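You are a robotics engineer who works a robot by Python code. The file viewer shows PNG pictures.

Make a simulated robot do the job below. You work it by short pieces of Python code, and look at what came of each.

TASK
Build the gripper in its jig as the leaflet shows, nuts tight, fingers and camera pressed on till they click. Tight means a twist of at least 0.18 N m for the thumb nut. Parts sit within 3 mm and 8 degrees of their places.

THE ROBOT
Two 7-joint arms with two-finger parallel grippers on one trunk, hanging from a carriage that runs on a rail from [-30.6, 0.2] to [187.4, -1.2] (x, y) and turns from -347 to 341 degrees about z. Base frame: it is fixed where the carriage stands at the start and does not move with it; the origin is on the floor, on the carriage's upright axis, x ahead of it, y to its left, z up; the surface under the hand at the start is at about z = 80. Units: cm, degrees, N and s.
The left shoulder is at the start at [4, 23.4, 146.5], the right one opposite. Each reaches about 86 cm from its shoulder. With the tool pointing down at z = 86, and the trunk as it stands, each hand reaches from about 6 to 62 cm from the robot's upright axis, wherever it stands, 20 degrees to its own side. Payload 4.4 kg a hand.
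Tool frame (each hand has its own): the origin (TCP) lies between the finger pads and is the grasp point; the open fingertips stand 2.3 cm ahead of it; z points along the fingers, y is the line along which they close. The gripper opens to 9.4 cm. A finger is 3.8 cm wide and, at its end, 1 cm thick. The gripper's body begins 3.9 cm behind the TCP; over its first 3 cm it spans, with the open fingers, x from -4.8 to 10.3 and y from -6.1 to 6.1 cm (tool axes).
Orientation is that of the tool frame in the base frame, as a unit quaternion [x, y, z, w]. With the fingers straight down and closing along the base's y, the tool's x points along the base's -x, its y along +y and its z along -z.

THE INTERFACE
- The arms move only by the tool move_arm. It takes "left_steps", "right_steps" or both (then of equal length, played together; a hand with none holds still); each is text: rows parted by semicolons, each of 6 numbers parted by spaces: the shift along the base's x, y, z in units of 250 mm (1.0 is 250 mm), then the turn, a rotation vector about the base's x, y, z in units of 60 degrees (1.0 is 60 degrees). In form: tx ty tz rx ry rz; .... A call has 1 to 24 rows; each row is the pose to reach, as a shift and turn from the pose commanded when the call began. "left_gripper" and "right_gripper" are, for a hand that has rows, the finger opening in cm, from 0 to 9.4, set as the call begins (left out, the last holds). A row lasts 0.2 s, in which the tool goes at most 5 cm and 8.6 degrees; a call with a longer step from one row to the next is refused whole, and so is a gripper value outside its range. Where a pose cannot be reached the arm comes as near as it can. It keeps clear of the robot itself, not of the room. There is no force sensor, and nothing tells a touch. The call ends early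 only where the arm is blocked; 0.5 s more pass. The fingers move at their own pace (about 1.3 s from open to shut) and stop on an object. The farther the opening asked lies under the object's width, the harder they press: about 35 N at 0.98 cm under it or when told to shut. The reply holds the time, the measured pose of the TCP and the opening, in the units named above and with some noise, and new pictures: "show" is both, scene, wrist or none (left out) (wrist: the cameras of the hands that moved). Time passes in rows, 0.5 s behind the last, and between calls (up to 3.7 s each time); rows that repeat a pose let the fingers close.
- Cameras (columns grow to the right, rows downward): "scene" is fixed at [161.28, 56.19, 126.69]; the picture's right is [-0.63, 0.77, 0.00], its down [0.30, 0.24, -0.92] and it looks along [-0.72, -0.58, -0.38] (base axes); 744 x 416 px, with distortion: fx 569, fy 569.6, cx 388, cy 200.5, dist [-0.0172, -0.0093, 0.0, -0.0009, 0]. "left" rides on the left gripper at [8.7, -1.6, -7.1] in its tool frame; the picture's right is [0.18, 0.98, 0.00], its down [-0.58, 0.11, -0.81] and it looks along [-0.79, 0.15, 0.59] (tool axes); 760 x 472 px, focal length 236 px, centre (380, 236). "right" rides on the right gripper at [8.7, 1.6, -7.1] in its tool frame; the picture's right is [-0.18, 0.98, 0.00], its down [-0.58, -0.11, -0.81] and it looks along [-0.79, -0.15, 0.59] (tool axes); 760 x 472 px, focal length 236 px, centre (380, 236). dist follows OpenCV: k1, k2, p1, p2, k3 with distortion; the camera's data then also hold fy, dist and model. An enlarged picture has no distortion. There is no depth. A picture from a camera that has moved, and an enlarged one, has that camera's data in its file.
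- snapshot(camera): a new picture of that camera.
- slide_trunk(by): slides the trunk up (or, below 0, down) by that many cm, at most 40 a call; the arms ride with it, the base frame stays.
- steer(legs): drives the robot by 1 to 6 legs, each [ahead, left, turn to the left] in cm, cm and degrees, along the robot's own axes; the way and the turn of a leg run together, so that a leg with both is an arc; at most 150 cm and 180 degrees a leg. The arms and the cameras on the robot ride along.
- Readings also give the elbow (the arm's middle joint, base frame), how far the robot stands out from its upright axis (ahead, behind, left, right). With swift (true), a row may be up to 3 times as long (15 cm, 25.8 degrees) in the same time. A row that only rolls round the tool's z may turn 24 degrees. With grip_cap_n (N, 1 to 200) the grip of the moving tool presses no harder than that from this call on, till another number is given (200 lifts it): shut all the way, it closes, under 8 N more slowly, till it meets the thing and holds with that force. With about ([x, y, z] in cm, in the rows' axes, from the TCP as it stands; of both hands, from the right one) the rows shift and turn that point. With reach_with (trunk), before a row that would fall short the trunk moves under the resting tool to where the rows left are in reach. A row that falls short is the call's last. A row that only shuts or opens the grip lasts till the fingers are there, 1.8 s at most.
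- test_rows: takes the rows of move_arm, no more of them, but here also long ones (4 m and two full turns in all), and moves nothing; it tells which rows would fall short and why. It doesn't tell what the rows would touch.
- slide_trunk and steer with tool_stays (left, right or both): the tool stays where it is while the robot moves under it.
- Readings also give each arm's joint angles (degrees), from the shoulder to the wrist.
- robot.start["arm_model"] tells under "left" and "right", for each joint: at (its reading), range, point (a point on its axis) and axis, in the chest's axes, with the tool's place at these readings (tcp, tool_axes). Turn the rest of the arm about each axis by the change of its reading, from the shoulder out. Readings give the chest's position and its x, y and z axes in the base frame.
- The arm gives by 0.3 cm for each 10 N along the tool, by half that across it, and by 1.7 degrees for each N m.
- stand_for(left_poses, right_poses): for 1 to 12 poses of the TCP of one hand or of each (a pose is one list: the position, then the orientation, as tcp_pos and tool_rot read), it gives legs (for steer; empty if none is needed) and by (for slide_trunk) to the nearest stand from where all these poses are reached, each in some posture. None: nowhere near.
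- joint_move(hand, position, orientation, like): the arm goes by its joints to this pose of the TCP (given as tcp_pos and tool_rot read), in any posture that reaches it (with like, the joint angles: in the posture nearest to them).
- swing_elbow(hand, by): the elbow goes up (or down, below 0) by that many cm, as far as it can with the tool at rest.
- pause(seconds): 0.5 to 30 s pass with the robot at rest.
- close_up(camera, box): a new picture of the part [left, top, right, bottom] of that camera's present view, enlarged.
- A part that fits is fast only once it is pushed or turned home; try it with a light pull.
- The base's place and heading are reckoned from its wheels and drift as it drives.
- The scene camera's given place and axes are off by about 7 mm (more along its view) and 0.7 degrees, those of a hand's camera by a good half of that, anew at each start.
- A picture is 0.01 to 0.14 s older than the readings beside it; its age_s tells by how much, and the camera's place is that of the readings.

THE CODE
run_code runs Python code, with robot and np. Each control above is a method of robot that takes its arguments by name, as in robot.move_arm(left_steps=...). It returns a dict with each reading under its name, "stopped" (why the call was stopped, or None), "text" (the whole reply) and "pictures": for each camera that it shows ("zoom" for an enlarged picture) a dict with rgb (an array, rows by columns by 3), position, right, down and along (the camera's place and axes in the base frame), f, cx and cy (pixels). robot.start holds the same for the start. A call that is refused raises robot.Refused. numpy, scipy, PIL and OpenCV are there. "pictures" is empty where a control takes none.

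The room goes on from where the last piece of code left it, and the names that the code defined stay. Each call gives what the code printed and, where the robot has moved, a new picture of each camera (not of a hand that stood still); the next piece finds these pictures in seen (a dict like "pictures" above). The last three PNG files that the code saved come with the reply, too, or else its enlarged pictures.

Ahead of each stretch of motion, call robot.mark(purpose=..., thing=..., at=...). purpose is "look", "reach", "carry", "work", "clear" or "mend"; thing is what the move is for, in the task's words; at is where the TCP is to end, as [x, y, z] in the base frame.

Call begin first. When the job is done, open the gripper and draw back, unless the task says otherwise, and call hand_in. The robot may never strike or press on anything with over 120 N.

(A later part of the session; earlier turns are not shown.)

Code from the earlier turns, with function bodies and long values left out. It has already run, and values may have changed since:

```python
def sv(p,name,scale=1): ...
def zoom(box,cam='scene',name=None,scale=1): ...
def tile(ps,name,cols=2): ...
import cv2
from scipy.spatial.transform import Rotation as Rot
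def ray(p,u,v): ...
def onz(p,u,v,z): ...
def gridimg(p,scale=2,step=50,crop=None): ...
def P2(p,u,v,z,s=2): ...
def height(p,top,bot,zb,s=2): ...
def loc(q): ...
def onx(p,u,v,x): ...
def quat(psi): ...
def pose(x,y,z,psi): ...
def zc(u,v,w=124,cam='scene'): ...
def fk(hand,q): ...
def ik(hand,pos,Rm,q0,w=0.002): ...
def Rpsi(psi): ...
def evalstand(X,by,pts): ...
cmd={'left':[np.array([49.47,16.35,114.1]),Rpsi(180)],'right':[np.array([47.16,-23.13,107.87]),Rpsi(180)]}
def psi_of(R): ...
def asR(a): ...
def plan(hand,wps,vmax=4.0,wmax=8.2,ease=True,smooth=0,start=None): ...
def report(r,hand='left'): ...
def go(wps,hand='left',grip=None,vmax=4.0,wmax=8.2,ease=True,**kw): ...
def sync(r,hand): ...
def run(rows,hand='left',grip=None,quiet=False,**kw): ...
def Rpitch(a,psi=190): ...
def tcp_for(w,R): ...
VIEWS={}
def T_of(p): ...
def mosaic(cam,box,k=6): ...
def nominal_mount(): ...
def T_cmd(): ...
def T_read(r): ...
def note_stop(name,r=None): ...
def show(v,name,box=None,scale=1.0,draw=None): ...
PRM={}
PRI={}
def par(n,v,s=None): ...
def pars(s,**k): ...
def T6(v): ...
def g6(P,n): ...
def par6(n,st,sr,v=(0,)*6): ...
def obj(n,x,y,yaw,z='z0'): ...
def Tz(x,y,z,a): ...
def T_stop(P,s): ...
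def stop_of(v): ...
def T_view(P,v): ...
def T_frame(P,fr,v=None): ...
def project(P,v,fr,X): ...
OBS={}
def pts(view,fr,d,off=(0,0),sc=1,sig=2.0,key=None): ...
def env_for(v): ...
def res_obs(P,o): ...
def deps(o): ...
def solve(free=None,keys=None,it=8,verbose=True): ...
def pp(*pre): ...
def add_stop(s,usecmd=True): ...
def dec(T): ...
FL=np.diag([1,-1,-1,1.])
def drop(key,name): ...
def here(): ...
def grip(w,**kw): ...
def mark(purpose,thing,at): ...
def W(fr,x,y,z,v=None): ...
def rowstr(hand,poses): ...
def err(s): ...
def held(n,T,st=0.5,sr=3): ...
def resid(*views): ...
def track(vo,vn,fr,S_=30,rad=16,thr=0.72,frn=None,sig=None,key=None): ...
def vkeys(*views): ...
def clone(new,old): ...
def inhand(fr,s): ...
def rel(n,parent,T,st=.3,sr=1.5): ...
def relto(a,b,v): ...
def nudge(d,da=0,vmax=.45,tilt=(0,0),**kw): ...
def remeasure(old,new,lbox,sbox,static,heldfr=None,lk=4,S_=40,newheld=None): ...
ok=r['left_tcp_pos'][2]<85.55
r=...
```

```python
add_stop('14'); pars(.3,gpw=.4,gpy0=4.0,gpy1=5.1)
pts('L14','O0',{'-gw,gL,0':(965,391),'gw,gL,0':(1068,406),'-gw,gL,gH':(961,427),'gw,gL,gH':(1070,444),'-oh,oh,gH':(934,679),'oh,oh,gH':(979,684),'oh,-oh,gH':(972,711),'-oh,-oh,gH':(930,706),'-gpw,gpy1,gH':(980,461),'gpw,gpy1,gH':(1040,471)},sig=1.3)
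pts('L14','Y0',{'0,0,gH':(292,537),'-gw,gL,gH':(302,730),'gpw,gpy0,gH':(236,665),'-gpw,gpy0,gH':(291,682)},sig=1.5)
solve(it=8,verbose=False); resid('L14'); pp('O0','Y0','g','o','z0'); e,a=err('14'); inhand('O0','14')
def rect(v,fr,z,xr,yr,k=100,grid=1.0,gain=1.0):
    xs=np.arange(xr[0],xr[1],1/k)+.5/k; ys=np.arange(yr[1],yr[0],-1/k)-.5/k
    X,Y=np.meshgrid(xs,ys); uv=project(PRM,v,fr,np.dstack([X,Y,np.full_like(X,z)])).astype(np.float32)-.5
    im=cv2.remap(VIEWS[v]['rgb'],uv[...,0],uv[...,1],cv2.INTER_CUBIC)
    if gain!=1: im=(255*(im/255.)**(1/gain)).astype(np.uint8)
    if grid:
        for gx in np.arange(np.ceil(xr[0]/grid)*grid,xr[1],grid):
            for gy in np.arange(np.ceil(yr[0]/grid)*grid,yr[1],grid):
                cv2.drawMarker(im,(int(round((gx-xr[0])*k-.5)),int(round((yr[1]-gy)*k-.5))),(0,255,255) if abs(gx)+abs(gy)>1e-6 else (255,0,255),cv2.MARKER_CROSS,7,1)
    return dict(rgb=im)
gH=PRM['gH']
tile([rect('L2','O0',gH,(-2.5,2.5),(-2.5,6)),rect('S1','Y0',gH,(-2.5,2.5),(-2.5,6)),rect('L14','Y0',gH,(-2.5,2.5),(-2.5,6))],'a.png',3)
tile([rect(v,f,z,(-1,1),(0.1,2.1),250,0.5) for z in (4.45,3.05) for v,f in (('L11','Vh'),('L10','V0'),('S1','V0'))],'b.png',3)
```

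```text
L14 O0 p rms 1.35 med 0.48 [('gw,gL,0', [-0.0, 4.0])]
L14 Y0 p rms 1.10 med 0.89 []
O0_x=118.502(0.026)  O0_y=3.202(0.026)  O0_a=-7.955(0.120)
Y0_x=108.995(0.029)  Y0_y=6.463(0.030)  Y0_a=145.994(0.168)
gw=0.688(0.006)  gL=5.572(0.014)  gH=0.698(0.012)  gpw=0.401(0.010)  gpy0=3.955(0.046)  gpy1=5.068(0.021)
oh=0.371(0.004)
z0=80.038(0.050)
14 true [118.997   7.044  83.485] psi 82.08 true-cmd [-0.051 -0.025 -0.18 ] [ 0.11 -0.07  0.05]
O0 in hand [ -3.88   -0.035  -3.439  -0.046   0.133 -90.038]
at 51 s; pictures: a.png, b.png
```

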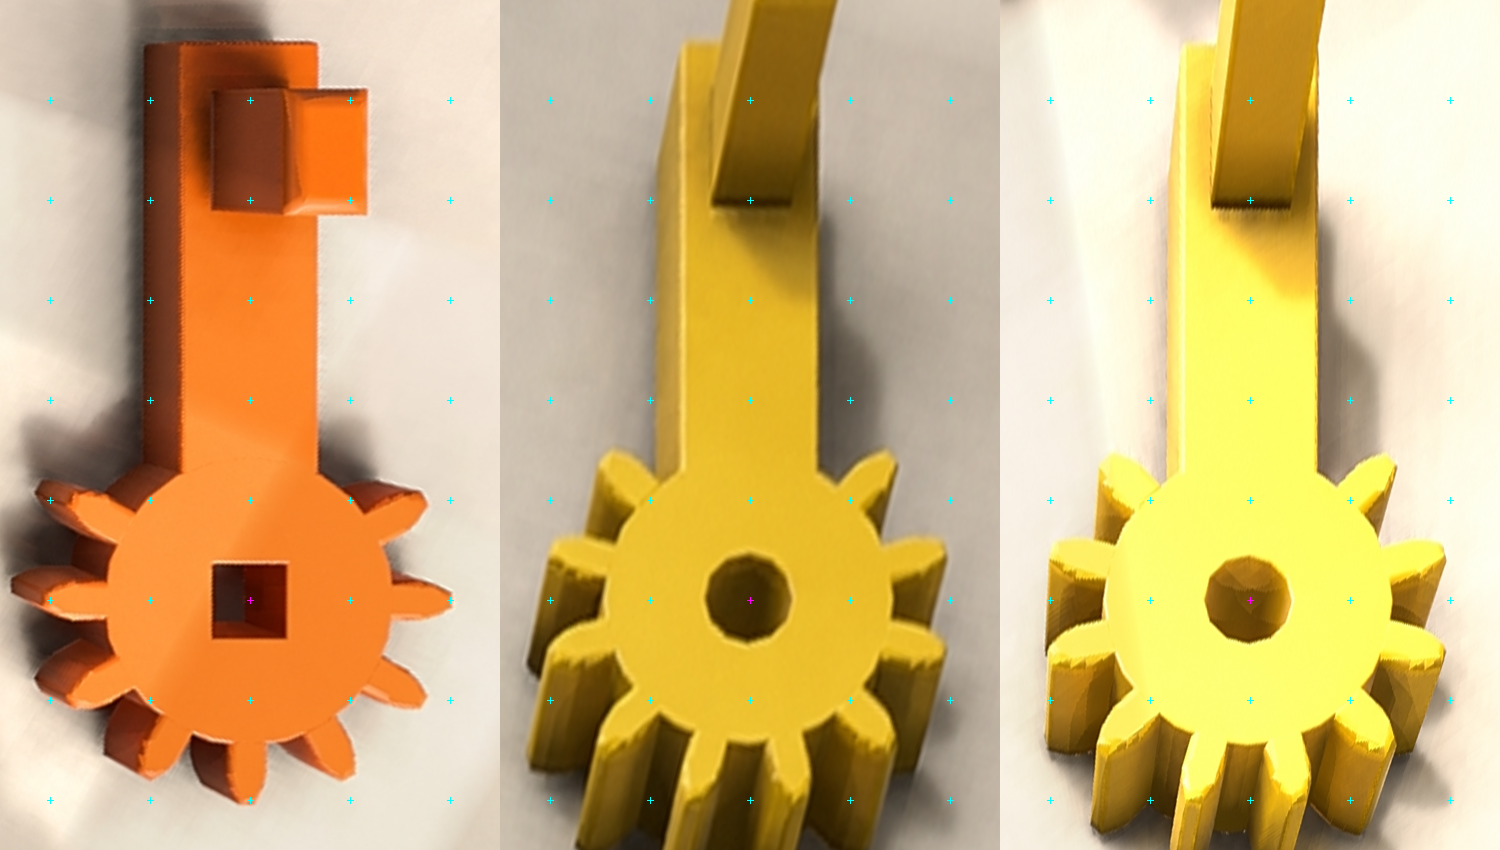

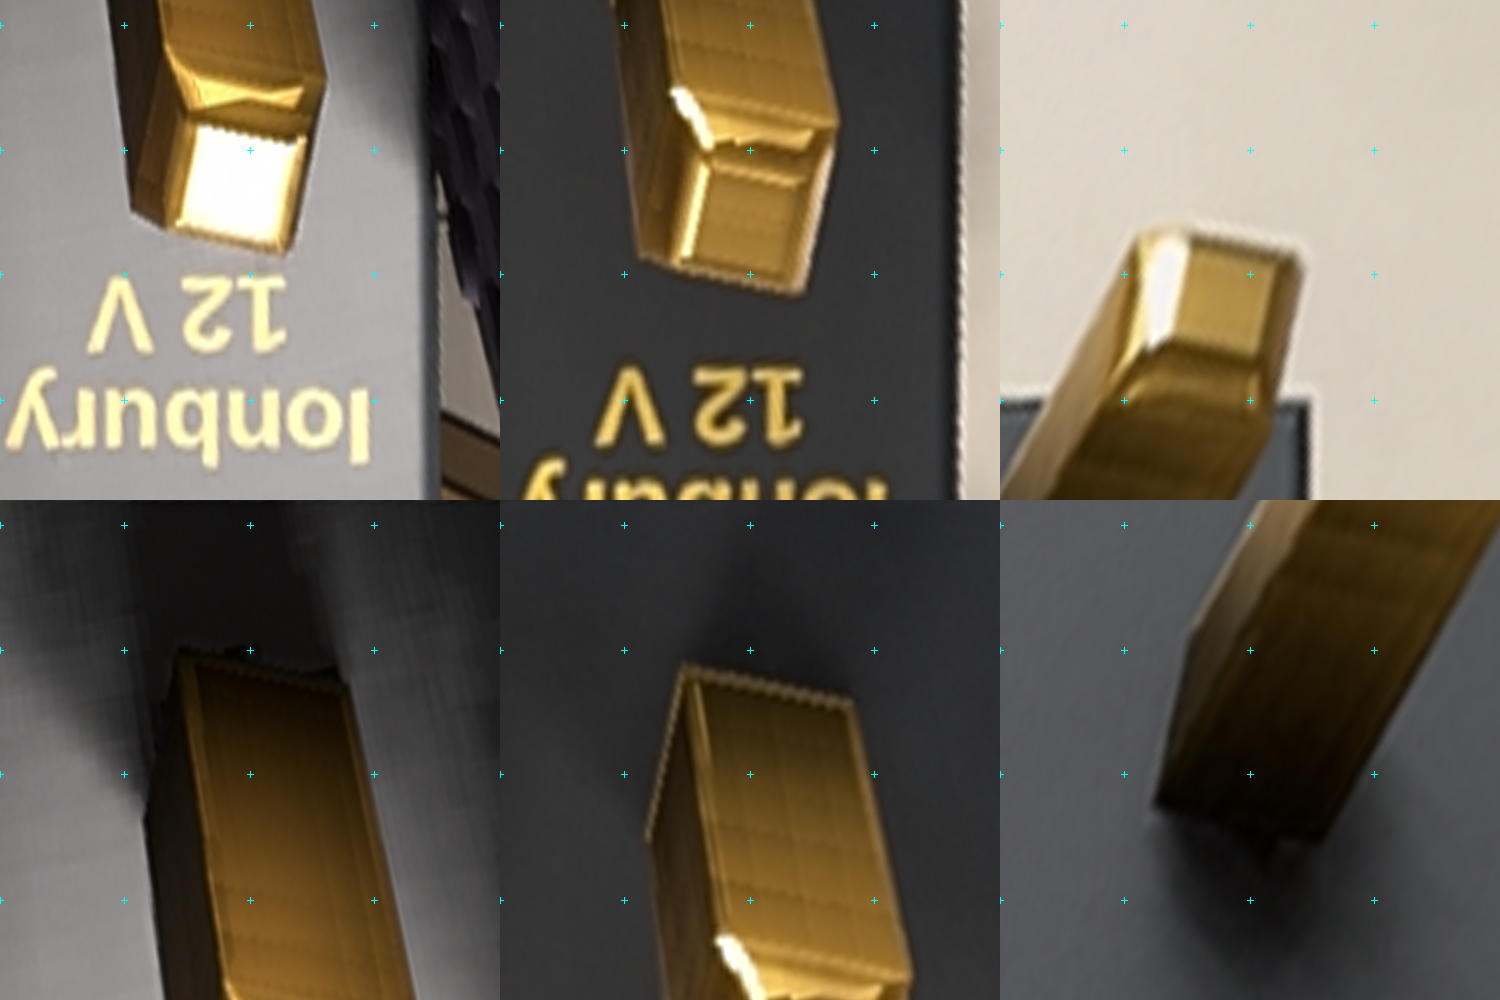

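```python
gp=W('O0',0,3.9,0.13+2.3); psi=PRM['O0_a']+90
tgt=gp+[0.03,0.01,0.04]
r=go([(tgt,psi)],vmax=.7)
r=grip(0)
note_stop('15'); VIEWS['L15']=mosaic('left',(300,130,460,290),6)
if 1.15<r['left_finger_gap']<1.5:
    ya=psi_of(T_frame(PRM,'H2'))-12
    sh=W('H2',1.795,-0.385,5.0+0.45)
    pk=sh+3.9*np.array([-np.sin(np.radians(ya)),np.cos(np.radians(ya)),0])+[0,0,2.45]; print(pk,ya)
    rows=plan('left',[(tgt+[-.5,-.3,4],psi),(tgt+[-5,-3,8.2],psi-2),(pk+[1.2,1.2,1.6],ya+90),(pk,ya+90)],vmax=2.6)
    mark('carry','orange gear',pk)
    r=run(rows)
    note_stop('16')
    VIEWS['L16']=mosaic('left',(200,30,580,290),4); VIEWS['S16']=mosaic('scene',(262,180,386,290),6)
    show('L16','a.png'); show('S16','b.png',scale=1.8)
```

```text
t 52.0 left tcp [119.07   6.97  82.32] psi 82.1 err [-0.   -0.1  -0.19] rot [ 0.06 -0.25  0.09] gap 2.78 q [49.5, 18.0, -86.5, 72.6, 54.6, -70.7, -38.4] chest z 134.67 
t 53.0 left tcp [119.07   6.94  82.32] psi 82.1 err [-0.   -0.13 -0.19] rot [ 0.06 -0.25  0.09] gap 1.3 q [49.5, 18.0, -86.5, 72.6, 54.6, -70.7, -38.3] chest z 134.67 
15 read [-0.002 -0.135 -0.188] [ 0.06 -0.25  0.09]
15 cam [-0.012  0.048 -0.167] [ 0.26 -0.21  0.1 ]
[105.01   -4.783  88.736] -12.40659900839592
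t 55.7 left tcp [105.01  -4.87  88.56] psi 78.0 err [ 0.   -0.09 -0.18] rot [ 0.07 -0.09  0.39] gap 1.3 q [47.3, 11.2, -91.1, 96.3, 47.2, -86.0, -14.9] chest z 134.68 
16 read [ 0.    -0.087 -0.176] [ 0.07 -0.09  0.39]
16 cam [-0.127 -0.15  -0.103] [ 0.11 -0.05  0.55]
at 56 s; pictures: scene, left, a.png, b.png
```

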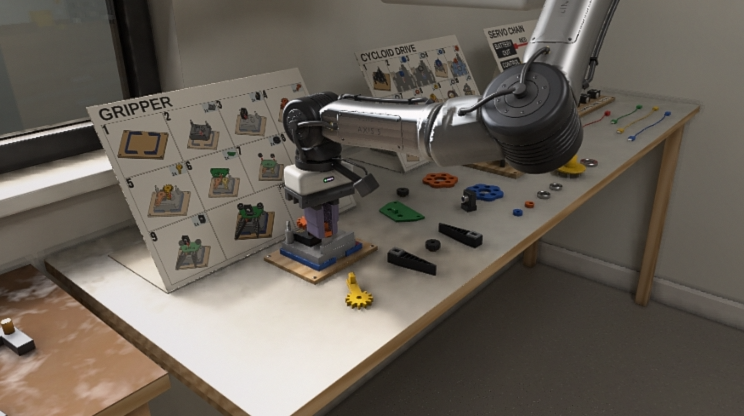

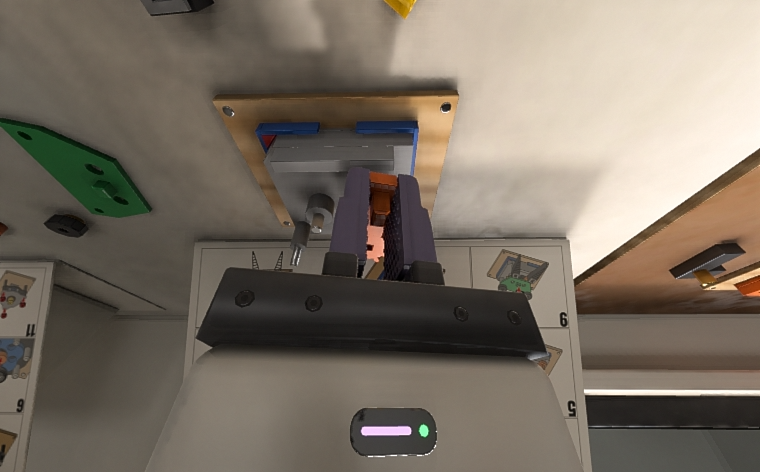

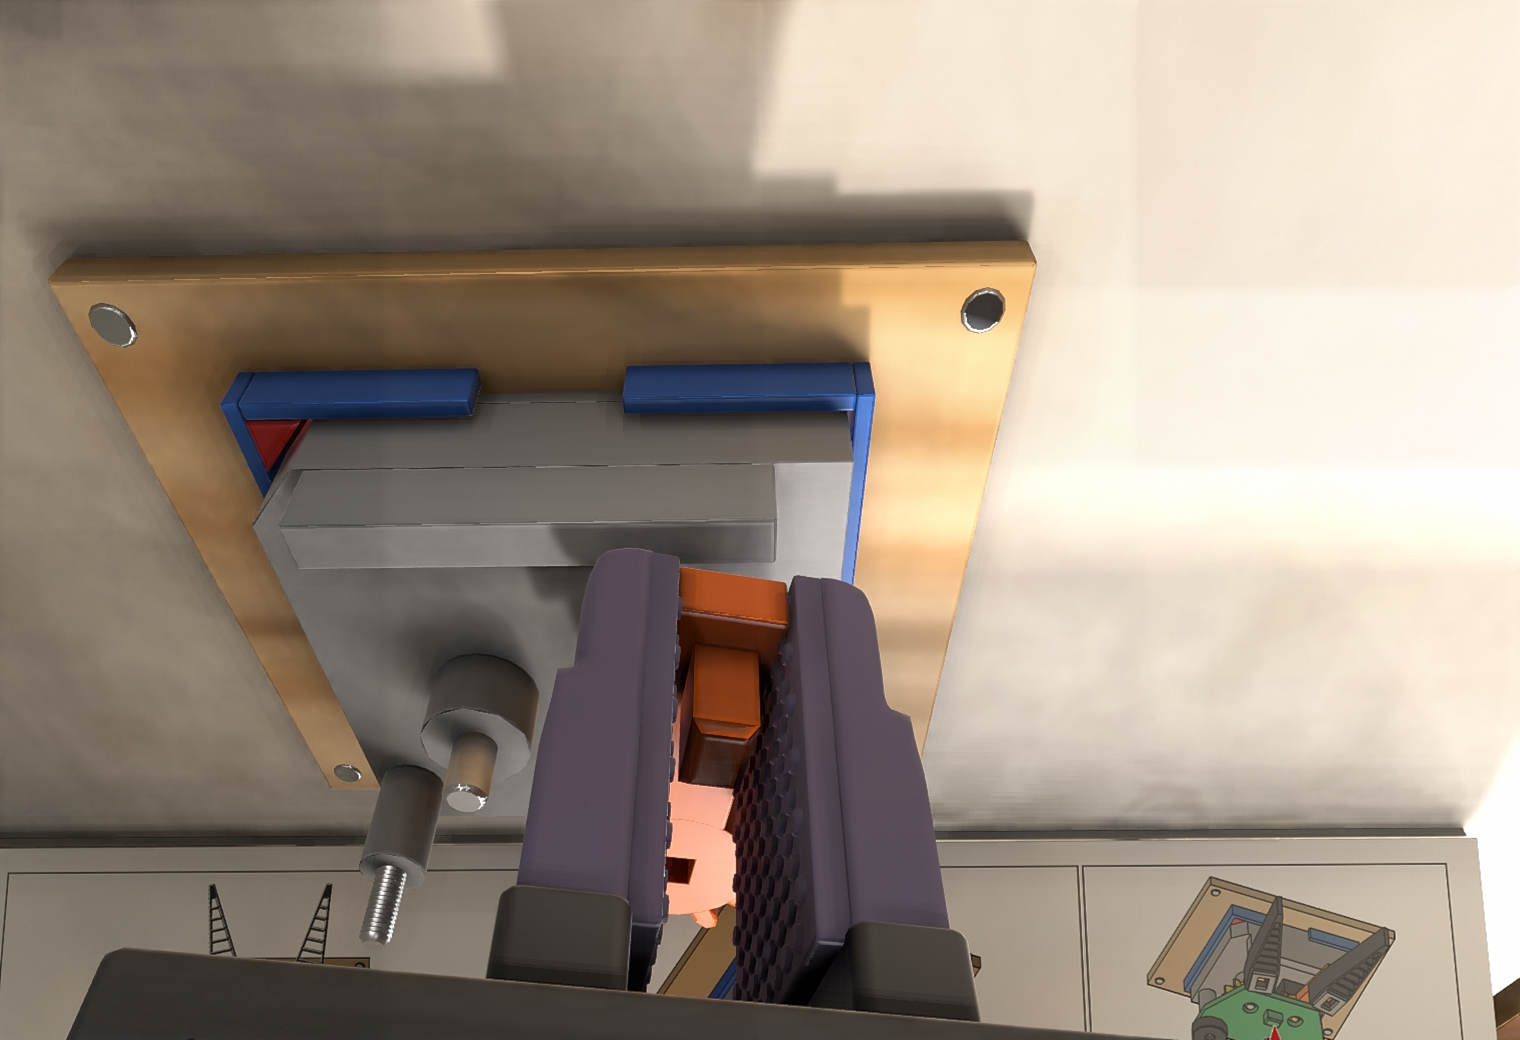

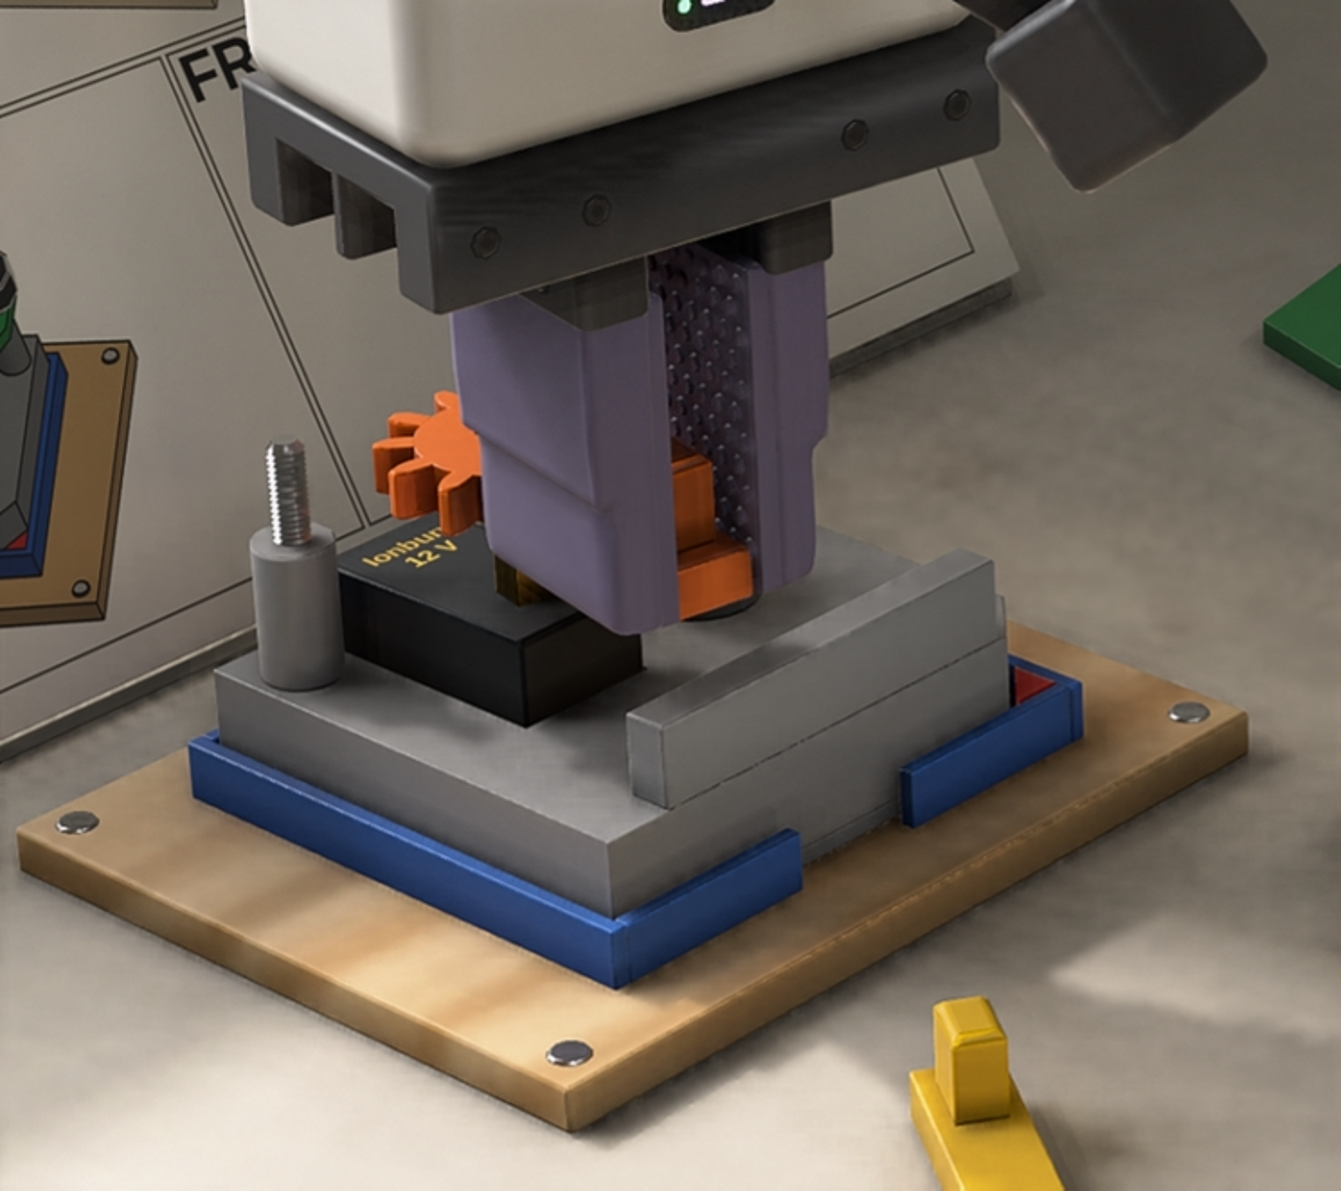

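```python
add_stop('16')
rel('H3','J',Tz(0,0,.8,0),.1,.4); rel('V1','H3',Tz(1.795,-1.484,.3,0),.06,.5); held('Oh',FL@Tz(-3.9,0,-2.3,-90),.2,1.0)
pars(.03,vsx=0,vsy=1.1,vsh=.345); PRI['vsx']=(0,.005)
pts('L16','J',{'-jsx,jsy,jsz':(113,325),'jsx,jsy,jsz':(983,311),'-jsx,-jsy,jsz':(348,773),'-jW,jD,jH':(221,404),'-jW,jD,jB':(238,373),'jW,jD,jH':(875,394),'jW,jD,jB':(869,362),'-jbx,jby,jB':(49,281),'jbx,jby,jB':(1037,263),'-jbx,-jby,jB':(331,788)},sig=1.3)
pts('L16','H3',{'-hW+hch,hD,hH':(285,469),'-hW,hD-hch,hH':(253,526),'hW,hD,hH':(853,461),'-hrx,hry1,hrz':(280,527),'hrx,hry1,hrz':(777,519),'-hrx,hry0,hrz':(299,569),'hrx,hry0,hrz':(775,560),'hix,hiy,hiz':(465,797)},sig=1.3)
pts('L16','Oh',{'-gw,gL,0':(681,567),'gw,gL,0':(786,583),'gw,gL,gH':(788,625),'-gw,gL,gH':(678,611),'-gpw,gpy1,gH':(695,644),'gpw,gpy1,gH':(757,652),'oh,oh,gH':(696,859),'oh,-oh,gH':(689,884)},sig=1.3)
pts('S16','H3',{'hW,hD,hH':(608,843),'hW,-hD,hH':(215,673),'hrx,hry1,hrz':(661,727),'hrx,hry0,hrz':(626,713),'-hrx,hry1,hrz':(994,561),'-hrx,hry0,hrz':(960,547),'hsx,hsy,hsz':(284,440)},(0,0),1.8,sig=1.)
def shc(sx,sy,z): return 'vsx+vsh*(%d*cos(12)+%d*sin(12)),vsy+vsh*(-%d*sin(12)+%d*cos(12)),%s'%(sx,sy,sx,sy,z)
pts('S16','V1',{'vW,vL,vH':(522,640),'vW,-vL,vH':(339,565),shc(1,1,'vH'):(518,605),shc(1,-1,'vH'):(497,590),'vW,vL,hH-.3':(526,727)},(0,0),1.8,sig=1.2)
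pts('S16','Oh',{'-gw,gL,gH':(750,548),'-gw,gL,0':(753,594),'-gpw,gpy1,gH':(714,537)},(0,0),1.8,sig=1.2)
pts('S16','tool',{'td,te2,tg':(485,243),'td,te1,tg':(596,211),'td,-te1,tg':(855,134),'td,-te2,tg':(957,104)},(0,0),1.8,sig=1.)
solve(it=8,verbose=False); resid('L16','S16'); pp('H3','V1','Oh','vs'); err('16')
relto('H3','Oh','L16'); print('shaft',(np.linalg.inv(T_frame(PRM,'H3'))@np.r_[W('V1',0,PRM['vsy'],PRM['vH']),1]).round(3))
def overlay(v,items,name,box=None,scale=1.):
    def dr(d,m):
        for fr,X,col in items:
            for q in m(project(PRM,v,fr,np.array(X,float))): d.ellipse([q[0]-2,q[1]-2,q[0]+2,q[1]+2],outline=col)
    return show(v,name,box,scale,dr)
tips=[[2.03*np.cos(a),2.03*np.sin(a),z] for a in np.radians(np.arange(-120,31,30)) for z in (0,PRM['gH'])]
overlay('S16',[('Oh',tips,'cyan')],'a.png',(170,190,420,390),4)
```

```text
L16 J p rms 0.84 med 0.34 []
L16 H3 p rms 1.47 med 0.69 [('-hW+hch,hD,hH', [5.0, 0.0])]
L16 Oh p rms 1.24 med 0.65 []
S16 H3 p rms 0.49 med 0.48 []
S16 V1 p rms 3.30 med 1.11 [('vW,-vL,vH', [-8.0, -1.0]), ('vW,vL,hH-.3', [0.0, -6.0])]
S16 Oh p rms 1.05 med 0.60 []
S16 tool p rms 0.28 med 0.22 []
H3_0=-0.046(0.017)  H3_1=-0.029(0.020)  H3_2=0.001(0.020)  H3_3=0.290(0.171)  H3_4=0.077(0.156)  H3_5=-0.029(0.132)
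V1_0=-0.047(0.043)  V1_1=-0.029(0.046)  V1_2=0.104(0.036)  V1_3=0.495(0.389)  V1_4=-0.226(0.458)  V1_5=-0.058(0.440)
Oh_0=0.021(0.020)  Oh_1=-0.026(0.032)  Oh_2=-0.042(0.048)  Oh_3=-0.111(0.257)  Oh_4=0.043(0.613)  Oh_5=0.208(0.196)
vsx=-0.000(0.005)  vsy=1.072(0.026)  vsh=0.338(0.021)
16 true [104.947  -4.87   88.663] psi 77.96 true-cmd [-0.062 -0.086 -0.073] [ 0.04 -0.02  0.37]
Oh in H3 [  1.862  -0.51    5.494  -0.344  -0.068 -11.365]
shaft [ 1.737 -0.468  3.485  1.   ]
at 56 s; pictures: a.png
```

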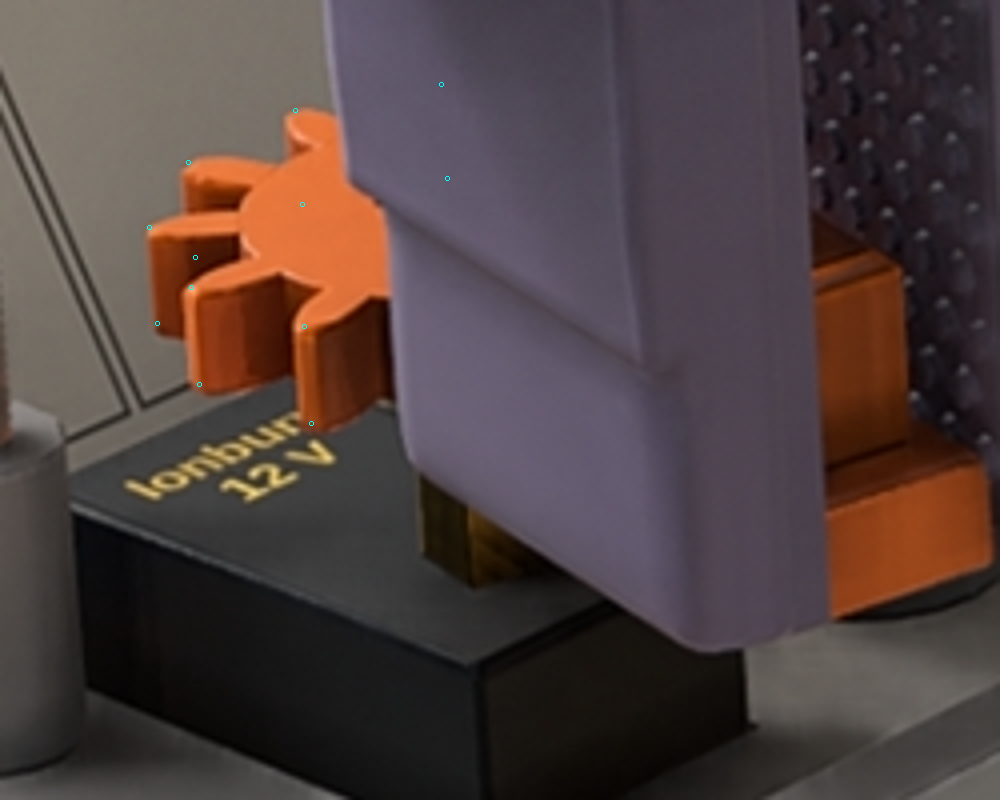

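```python
def nudges(lst,vmax=.45,**kw):
    p0,R0=here()
    return go([(p0+np.array(d,float),Rot.from_euler('z',da,degrees=True).as_matrix()@R0) for d,da in lst],vmax=vmax,**kw)
# yaw about the hub: TCP shifts too
dx=np.array([-0.09,0.06,0])+np.radians(-0.6)*np.cross([0,0,1],3.9*np.array([0.21,0.98,0]))
mark('carry','orange gear',cmd['left'][0]+dx-[0,0,2])
r=nudges([(dx+[0,0,-.25],-.6),(dx+[0,0,-1.0],-.6)],vmax=.3)
remeasure('16','17',(200,30,580,290),(262,180,386,290),['J','H3'],'Oh',newheld='Oh17'); pp('Oh')
relto('H3','Oh17','L17')
show('S17','a.png',(130,170,560,480),3)
```

```text
t 56.9 left tcp [104.91  -4.7   87.68] psi 77.4 err [-0.05  0.03 -0.06] rot [0.09 0.07 0.42] gap 1.3 q [46.9, 11.1, -91.5, 95.1, 46.8, -84.8, -16.1] chest z 134.68 
17 read [-0.05   0.032 -0.056] [0.09 0.07 0.42]
17 cam [-0.043 -0.094 -0.028] [ 0.14 -0.02  0.42]
track L16 L17 J 8 of 10
track L16 L17 H3 8 of 8
track L16 L17 Oh 8 of 8
track S16 S17 tool 4 of 4
track S16 S17 Oh 3 of 3
L17 J p rms 1.07 med 0.29 []
L17 H3 p rms 12.18 med 1.24 [('-hW+hch,hD,hH', [4.0, 1.0]), ('hrx,hry1,hrz', [-0.0, 15.0]), ('hrx,hry0,hrz', [-22.0, -41.0])]
L17 Oh17 p rms 1.04 med 0.42 []
S17 tool p rms 0.36 med 0.32 []
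S17 Oh17 p rms 1.12 med 0.55 []
17 true [104.974  -4.802  87.797] psi 77.25 true-cmd [ 0.014 -0.07   0.061] [0.08 0.01 0.25]
Oh_0=0.021(0.020)  Oh_1=-0.026(0.032)  Oh_2=-0.042(0.048)  Oh_3=-0.111(0.257)  Oh_4=0.043(0.613)  Oh_5=0.208(0.196)  Oh17_0=0.020(0.019)  Oh17_1=-0.038(0.023)  Oh17_2=-0.049(0.024)  Oh17_3=-0.133(0.249)  Oh17_4=0.258(0.710)  Oh17_5=0.180(0.184)
Oh17 in H3 [  1.836  -0.447   4.619  -0.305   0.179 -12.108]
at 57 s; pictures: scene, left, a.png
```

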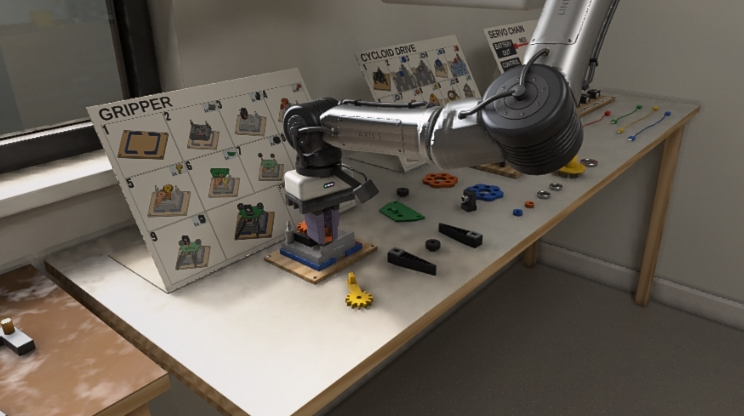

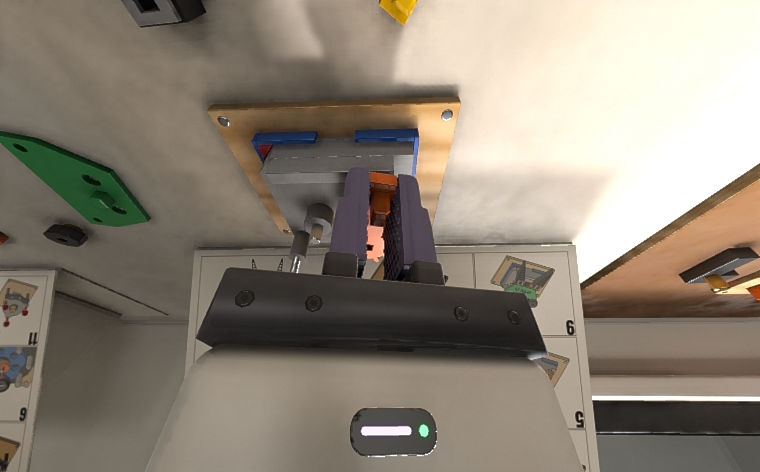

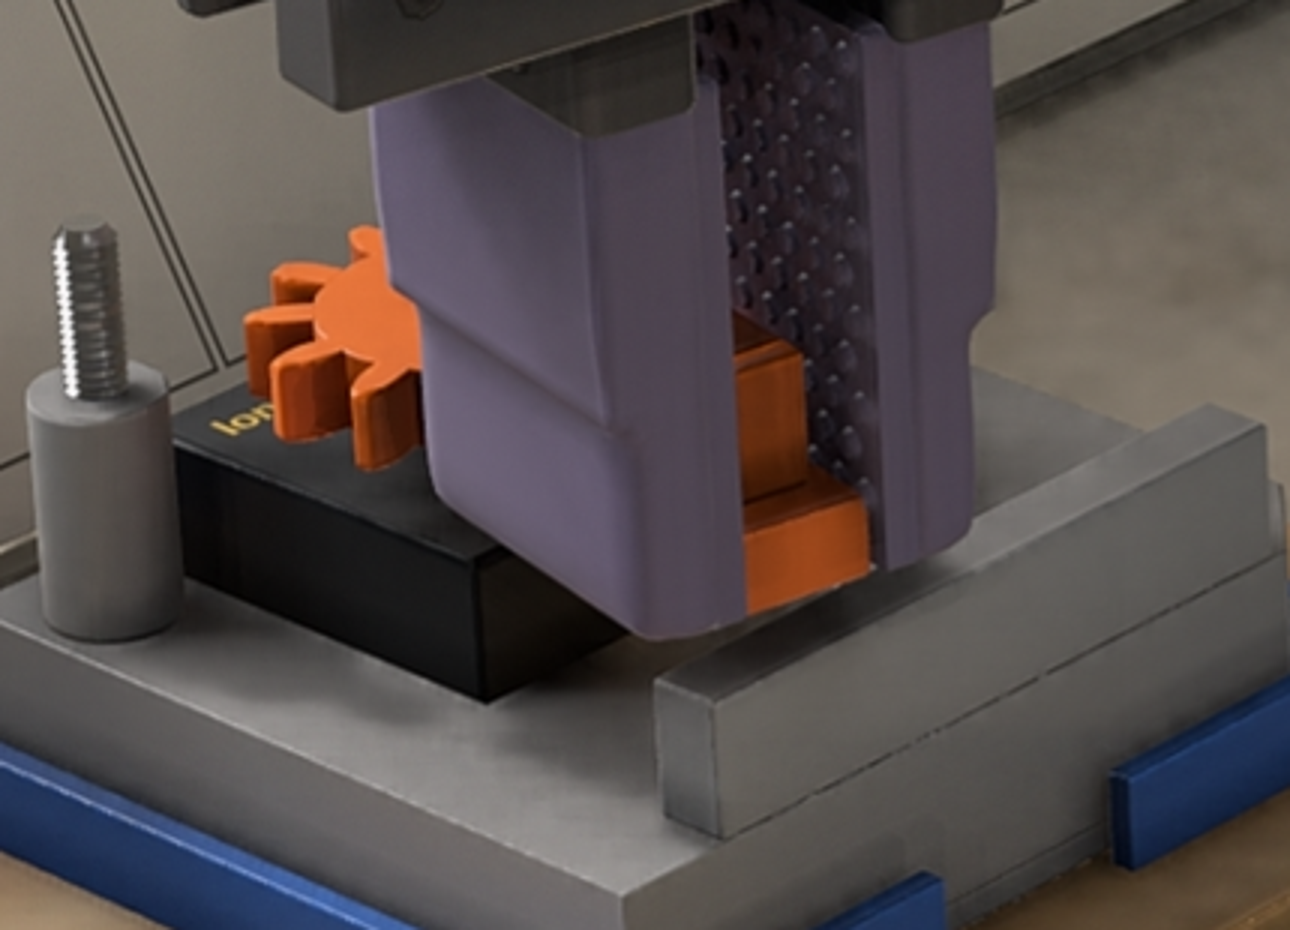

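```python
for k in vkeys('L17','S17'): OBS.pop(k)
r=nudge([-0.02,0.0,-1.26],vmax=.5)
note_stop('18'); add_stop('18'); VIEWS['S18']=mosaic('scene',(262,205,386,274),6)
ok=r['left_tcp_pos'][2]<86.8
if ok:
    p0,R0=here()
    mark('clear','orange gear',p0+[0,0,3.5])
    r=grip(2.6)
    psi=PRM['Y0_a']+90; gp=W('Y0',0,3.9,0.13+2.3); print(gp,psi)
    rows=plan('left',[(p0+[0,0,3.4],R0),(p0+[0.5,2.5,4.2],110),(gp+[0,0,6.5],psi-15),(gp+[0,0,4.0],psi),(gp+[0,0,1.3],psi)],vmax=2.6,wmax=15)
    t=robot.test_rows(left_steps=rowstr('left',rows))['text']; print(len(rows),t)
    mark('reach','yellow gear',gp)
    r=run(rows,swift=True)
    note_stop('19')
    VIEWS['L19']=mosaic('left',(200,0,580,290),4); VIEWS['S19']=mosaic('scene',(275,190,399,315),6)
    show('L19','a.png'); show('S19','b.png',scale=1.6)
```

```text
t 57.8 left tcp [105.05  -4.86  86.69] psi 77.4 err [ 0.11 -0.13  0.21] rot [0.09 0.07 0.42] gap 1.3 q [46.2, 10.9, -91.9, 93.6, 46.2, -83.6, -16.7] chest z 134.69 
18 read [ 0.11  -0.128  0.214] [0.09 0.07 0.42]
18 cam [ 0.011 -0.173  0.311] [0.15 0.06 0.32]
t 58.6 left tcp [105.14  -4.87  86.72] psi 77.4 err [ 0.2  -0.14  0.24] rot [ 0.07 -0.09  0.42] gap 2.54 q [46.2, 10.8, -91.9, 93.4, 46.1, -83.5, -16.8] chest z 134.67 
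[106.819   3.239  82.457] 235.98045936868863
14 every row is in reach
t 61.8 left tcp [106.92   3.3   83.6 ] psi -123.5 err [ 0.1   0.06 -0.16] rot [-0.15  0.05  0.48] gap 2.6 q [16.5, 12.2, -52.2, 95.2, 20.8, -95.6, 108.8] chest z 134.53 
19 read [ 0.101  0.061 -0.157] [-0.15  0.05  0.48]
19 cam [ 0.017  0.018 -0.031] [-0.25  0.15  0.53]
at 62 s; pictures: scene, left, a.png, b.png
```

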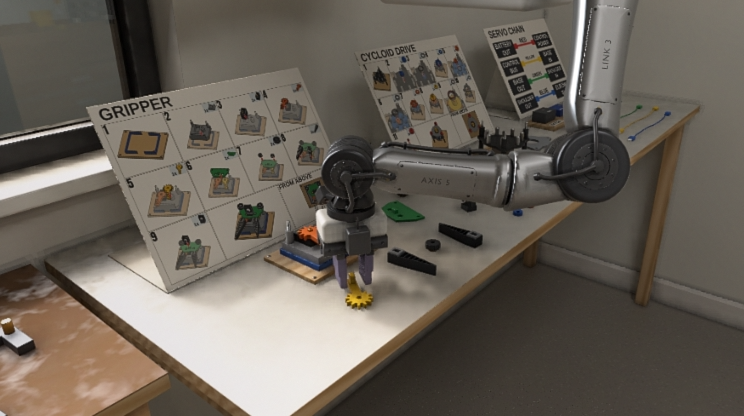

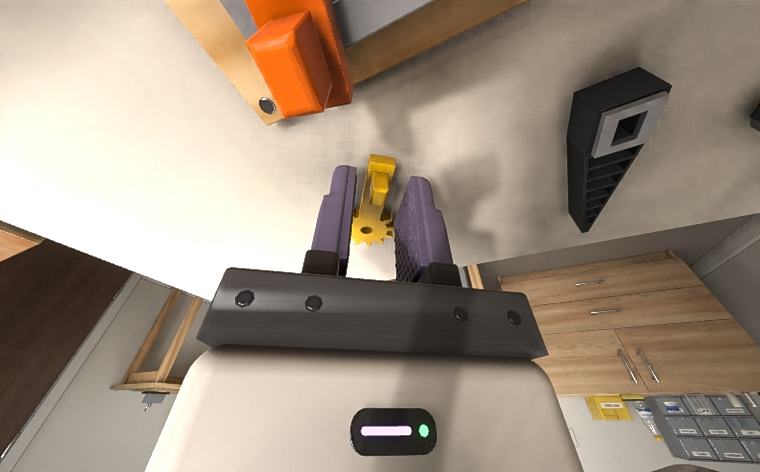

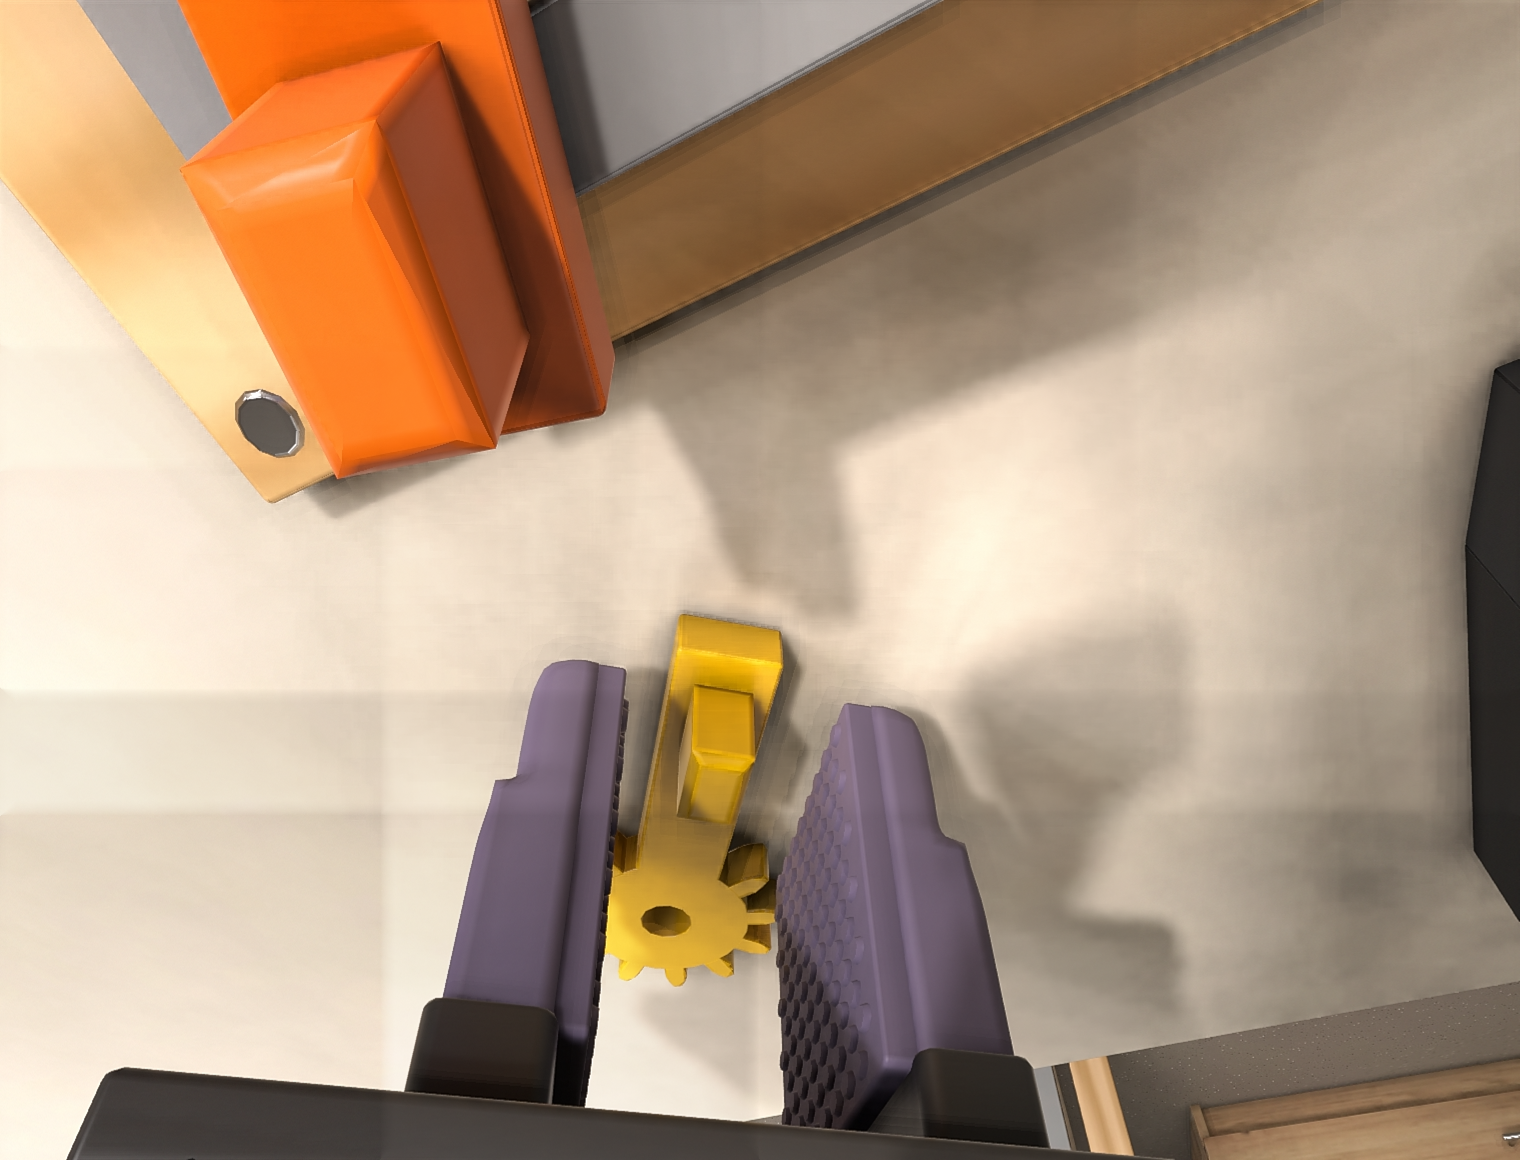

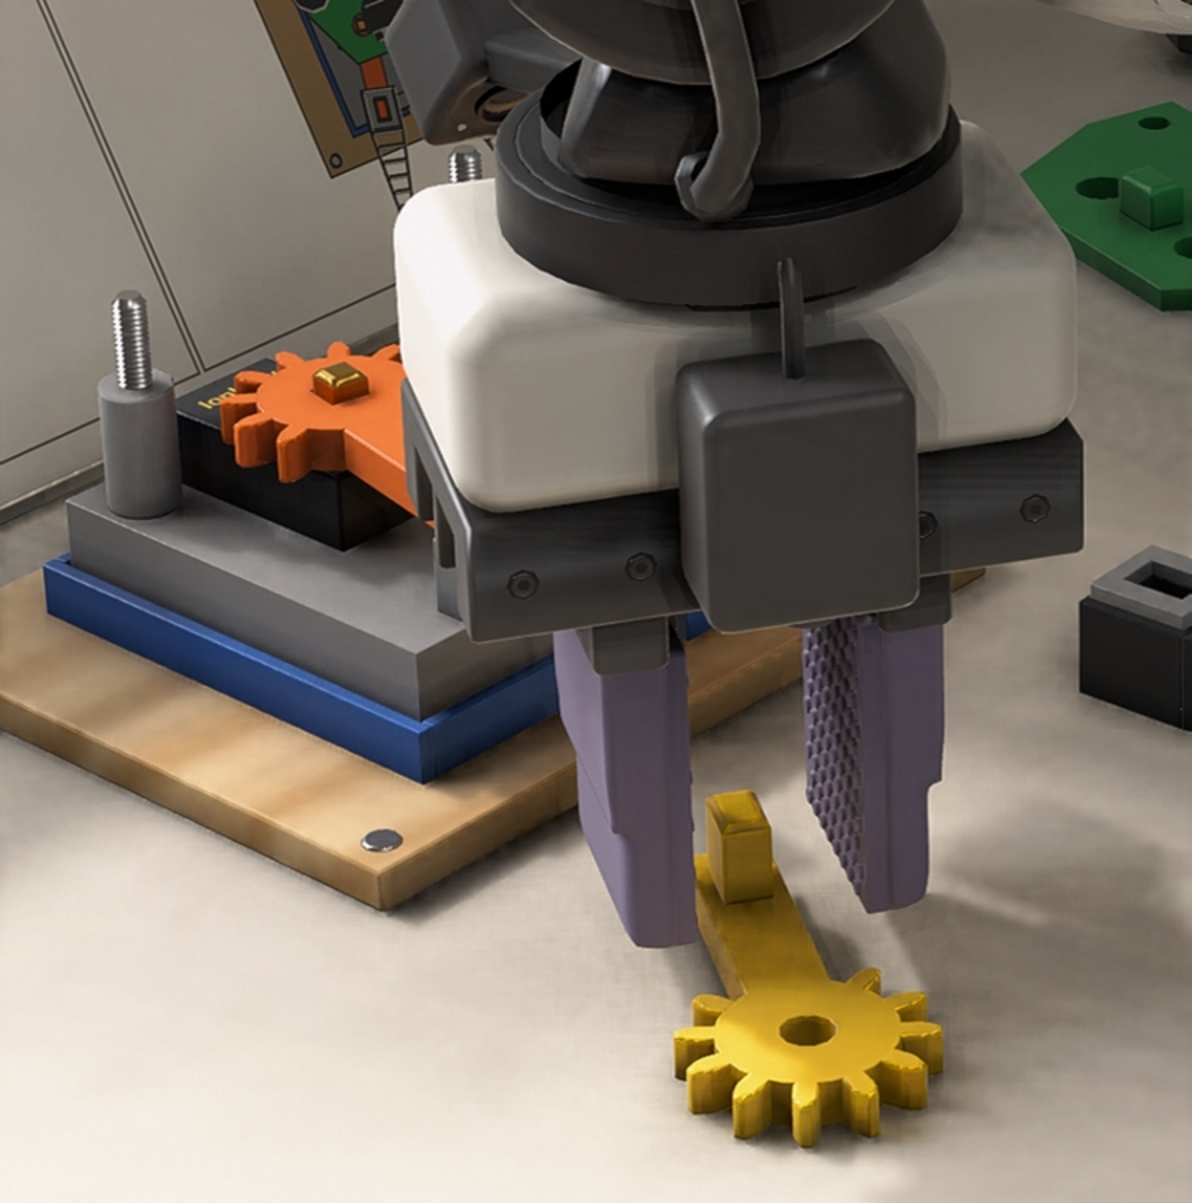

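```python
add_stop('19'); rel('H4','J',Tz(0,0,.8,0),.08,.3); rel('O1','H4',Tz(1.8,-.4,3.5,-12),.1,1.5); pars(.3,gpz=1.8,vst=4.5)
for n in ('H3','H4'): PRI[n+'_2']=(0,.02); PRI[n+'_3']=(0,.05); PRI[n+'_4']=(0,.05)
pts('L19','Y0',{'-gw,gL,0':(681,613),'gw,gL,0':(781,629),'-gw,gL,gH':(677,648),'gw,gL,gH':(783,665),'-gpw,gpy1,gH':(693,684),'gpw,gpy1,gH':(753,693),'0,0,gH':(666,920)},sig=1.3)
pts('L19','J',{'jsx,jsy,jsz':(270,424),'jbx,jby,jB':(270,504)},sig=1.5)
pts('L19','O1',{'-gpw,gpy0,gH':(440,42),'-gpw,gpy1,gH':(529,336),'-gw,gL,gH':(604,416),'-gpw,gpy0,gpz':(377,119),'gpw,gpy0,gpz':(181,169),'-gpw,gpy1,gpz':(497,447),'gpw,gpy1,gpz':(338,478)},sig=3)
pts('S19','H4',{'hW,hD,hH':(416,655),'hW,-hD,hH':(66,503),'hsx,hsy,hsz':(127,295),'-hsx,hsy,hsz':(463,151)},(0,0),1.6,sig=1.)
pts('S19','O1',{'oh,oh,gH':(333,404),'oh,-oh,gH':(312,390),'-oh,oh,gH':(371,391),'0,0,vst-3.05':(340,370)},(0,0),1.6,sig=1.2)
pts('S19','tool',{'-td,-te2,tg':(522,583),'-td,-te1,tg':(640,567),'-td,te2,tg':(1035,509)},(0,0),1.6,sig=1.)
solve(it=8,verbose=False); resid('L19','S19'); pp('H4','O1','Y0','g','vst'); e,a=err('19'); inhand('Y0','19'); relto('H4','O1','L19')
psi=PRM['Y0_a']+90; gp=W('Y0',0,3.9,0.15+2.3)
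tgt=gp-e*[1,1,0.7]; print(tgt)
assert np.linalg.norm((tgt-cmd['left'][0])[:2])<0.3
r=go([(tgt,psi-a[2]*.7)],vmax=.7)
r=grip(0)
if 1.15<r['left_finger_gap']<1.5:
    ya=psi_of(T_frame(PRM,'H4'))+12
    sh=W('H4',PRM['hix'],PRM['hiy'],PRM['hiz']+0.5)
    pk=sh+3.9*np.array([-np.sin(np.radians(ya)),np.cos(np.radians(ya)),0])+[0,0,2.45]+[0.04,0.05,0.1]; print(pk,ya)
    rows=plan('left',[(tgt+[0,0,4],psi-3),(tgt+[-2,-0.5,7.8],psi-45),(pk+[0,2.5,1.8],ya+105),(pk+[0,0.3,0.8],ya+90),(pk,ya+89.7)],vmax=2.4,wmax=12)
    mark('carry','yellow gear',pk)
    r=run(rows,swift=True)
    note_stop('20')
    VIEWS['L20']=mosaic('left',(230,30,610,290),4); VIEWS['S20']=mosaic('scene',(262,180,386,290),6)
    show('L20','a.png'); show('S20','b.png',scale=1.8)
```

```text
L19 Y0 p rms 0.92 med 0.49 []
L19 J p rms 1.00 med 0.79 []
L19 O1 p rms 1.20 med 0.51 []
S19 H4 p rms 0.62 med 0.49 []
S19 O1 p rms 0.42 med 0.22 []
S19 tool p rms 0.32 med 0.20 []
H4_0=0.008(0.029)  H4_1=-0.012(0.034)  H4_2=0.001(0.017)  H4_3=0.007(0.049)  H4_4=-0.002(0.049)  H4_5=0.058(0.161)
O1_0=-0.014(0.030)  O1_1=-0.015(0.040)  O1_2=0.100(0.029)  O1_3=0.277(0.468)  O1_4=-0.546(0.673)  O1_5=-0.339(0.304)
Y0_x=109.005(0.026)  Y0_y=6.448(0.027)  Y0_a=145.983(0.146)
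gw=0.682(0.004)  gL=5.572(0.013)  gH=0.727(0.010)  gpw=0.398(0.005)  gpy0=3.887(0.019)  gpy1=5.068(0.014)  gpz=2.000(0.035)
vst=4.181(0.043)
19 true [106.833   3.357  83.72 ] psi -123.67 true-cmd [ 0.014  0.118 -0.037] [-0.15  0.07  0.35]
Y0 in hand [ -3.788   0.092  -3.684  -0.145   0.112 -90.344]
O1 in H4 [  1.783  -0.411   3.6     0.219  -0.573 -12.338]
[106.809   3.098  82.501]
t 62.9 left tcp [106.82   3.03  82.54] psi -124.2 err [ 0.01 -0.07  0.04] rot [-0.21  0.15  0.05] gap 2.6 q [16.4, 11.8, -52.7, 93.1, 20.3, -93.7, 107.9] chest z 134.53 
t 64.0 left tcp [106.84   3.02  82.55] psi -124.2 err [ 0.03 -0.08  0.05] rot [-0.21  0.15  0.05] gap 1.26 q [16.4, 11.8, -52.7, 93.1, 20.3, -93.7, 107.9] chest z 134.53 
[99.8   -4.649 88.669] 11.645207192005715
t 67.3 left tcp [99.86 -4.73 88.64] psi 101.4 err [ 0.06 -0.08 -0.03] rot [ 0.02 -0.16  0.1 ] gap 1.26 q [41.0, 12.2, -89.5, 103.5, 41.0, -91.4, 11.9] chest z 134.49 
20 read [ 0.06  -0.081 -0.029] [ 0.02 -0.16  0.1 ]
20 cam [ 0.024 -0.122 -0.057] [ 0.06 -0.01  0.22]
at 67 s; pictures: scene, left, a.png, b.png
```

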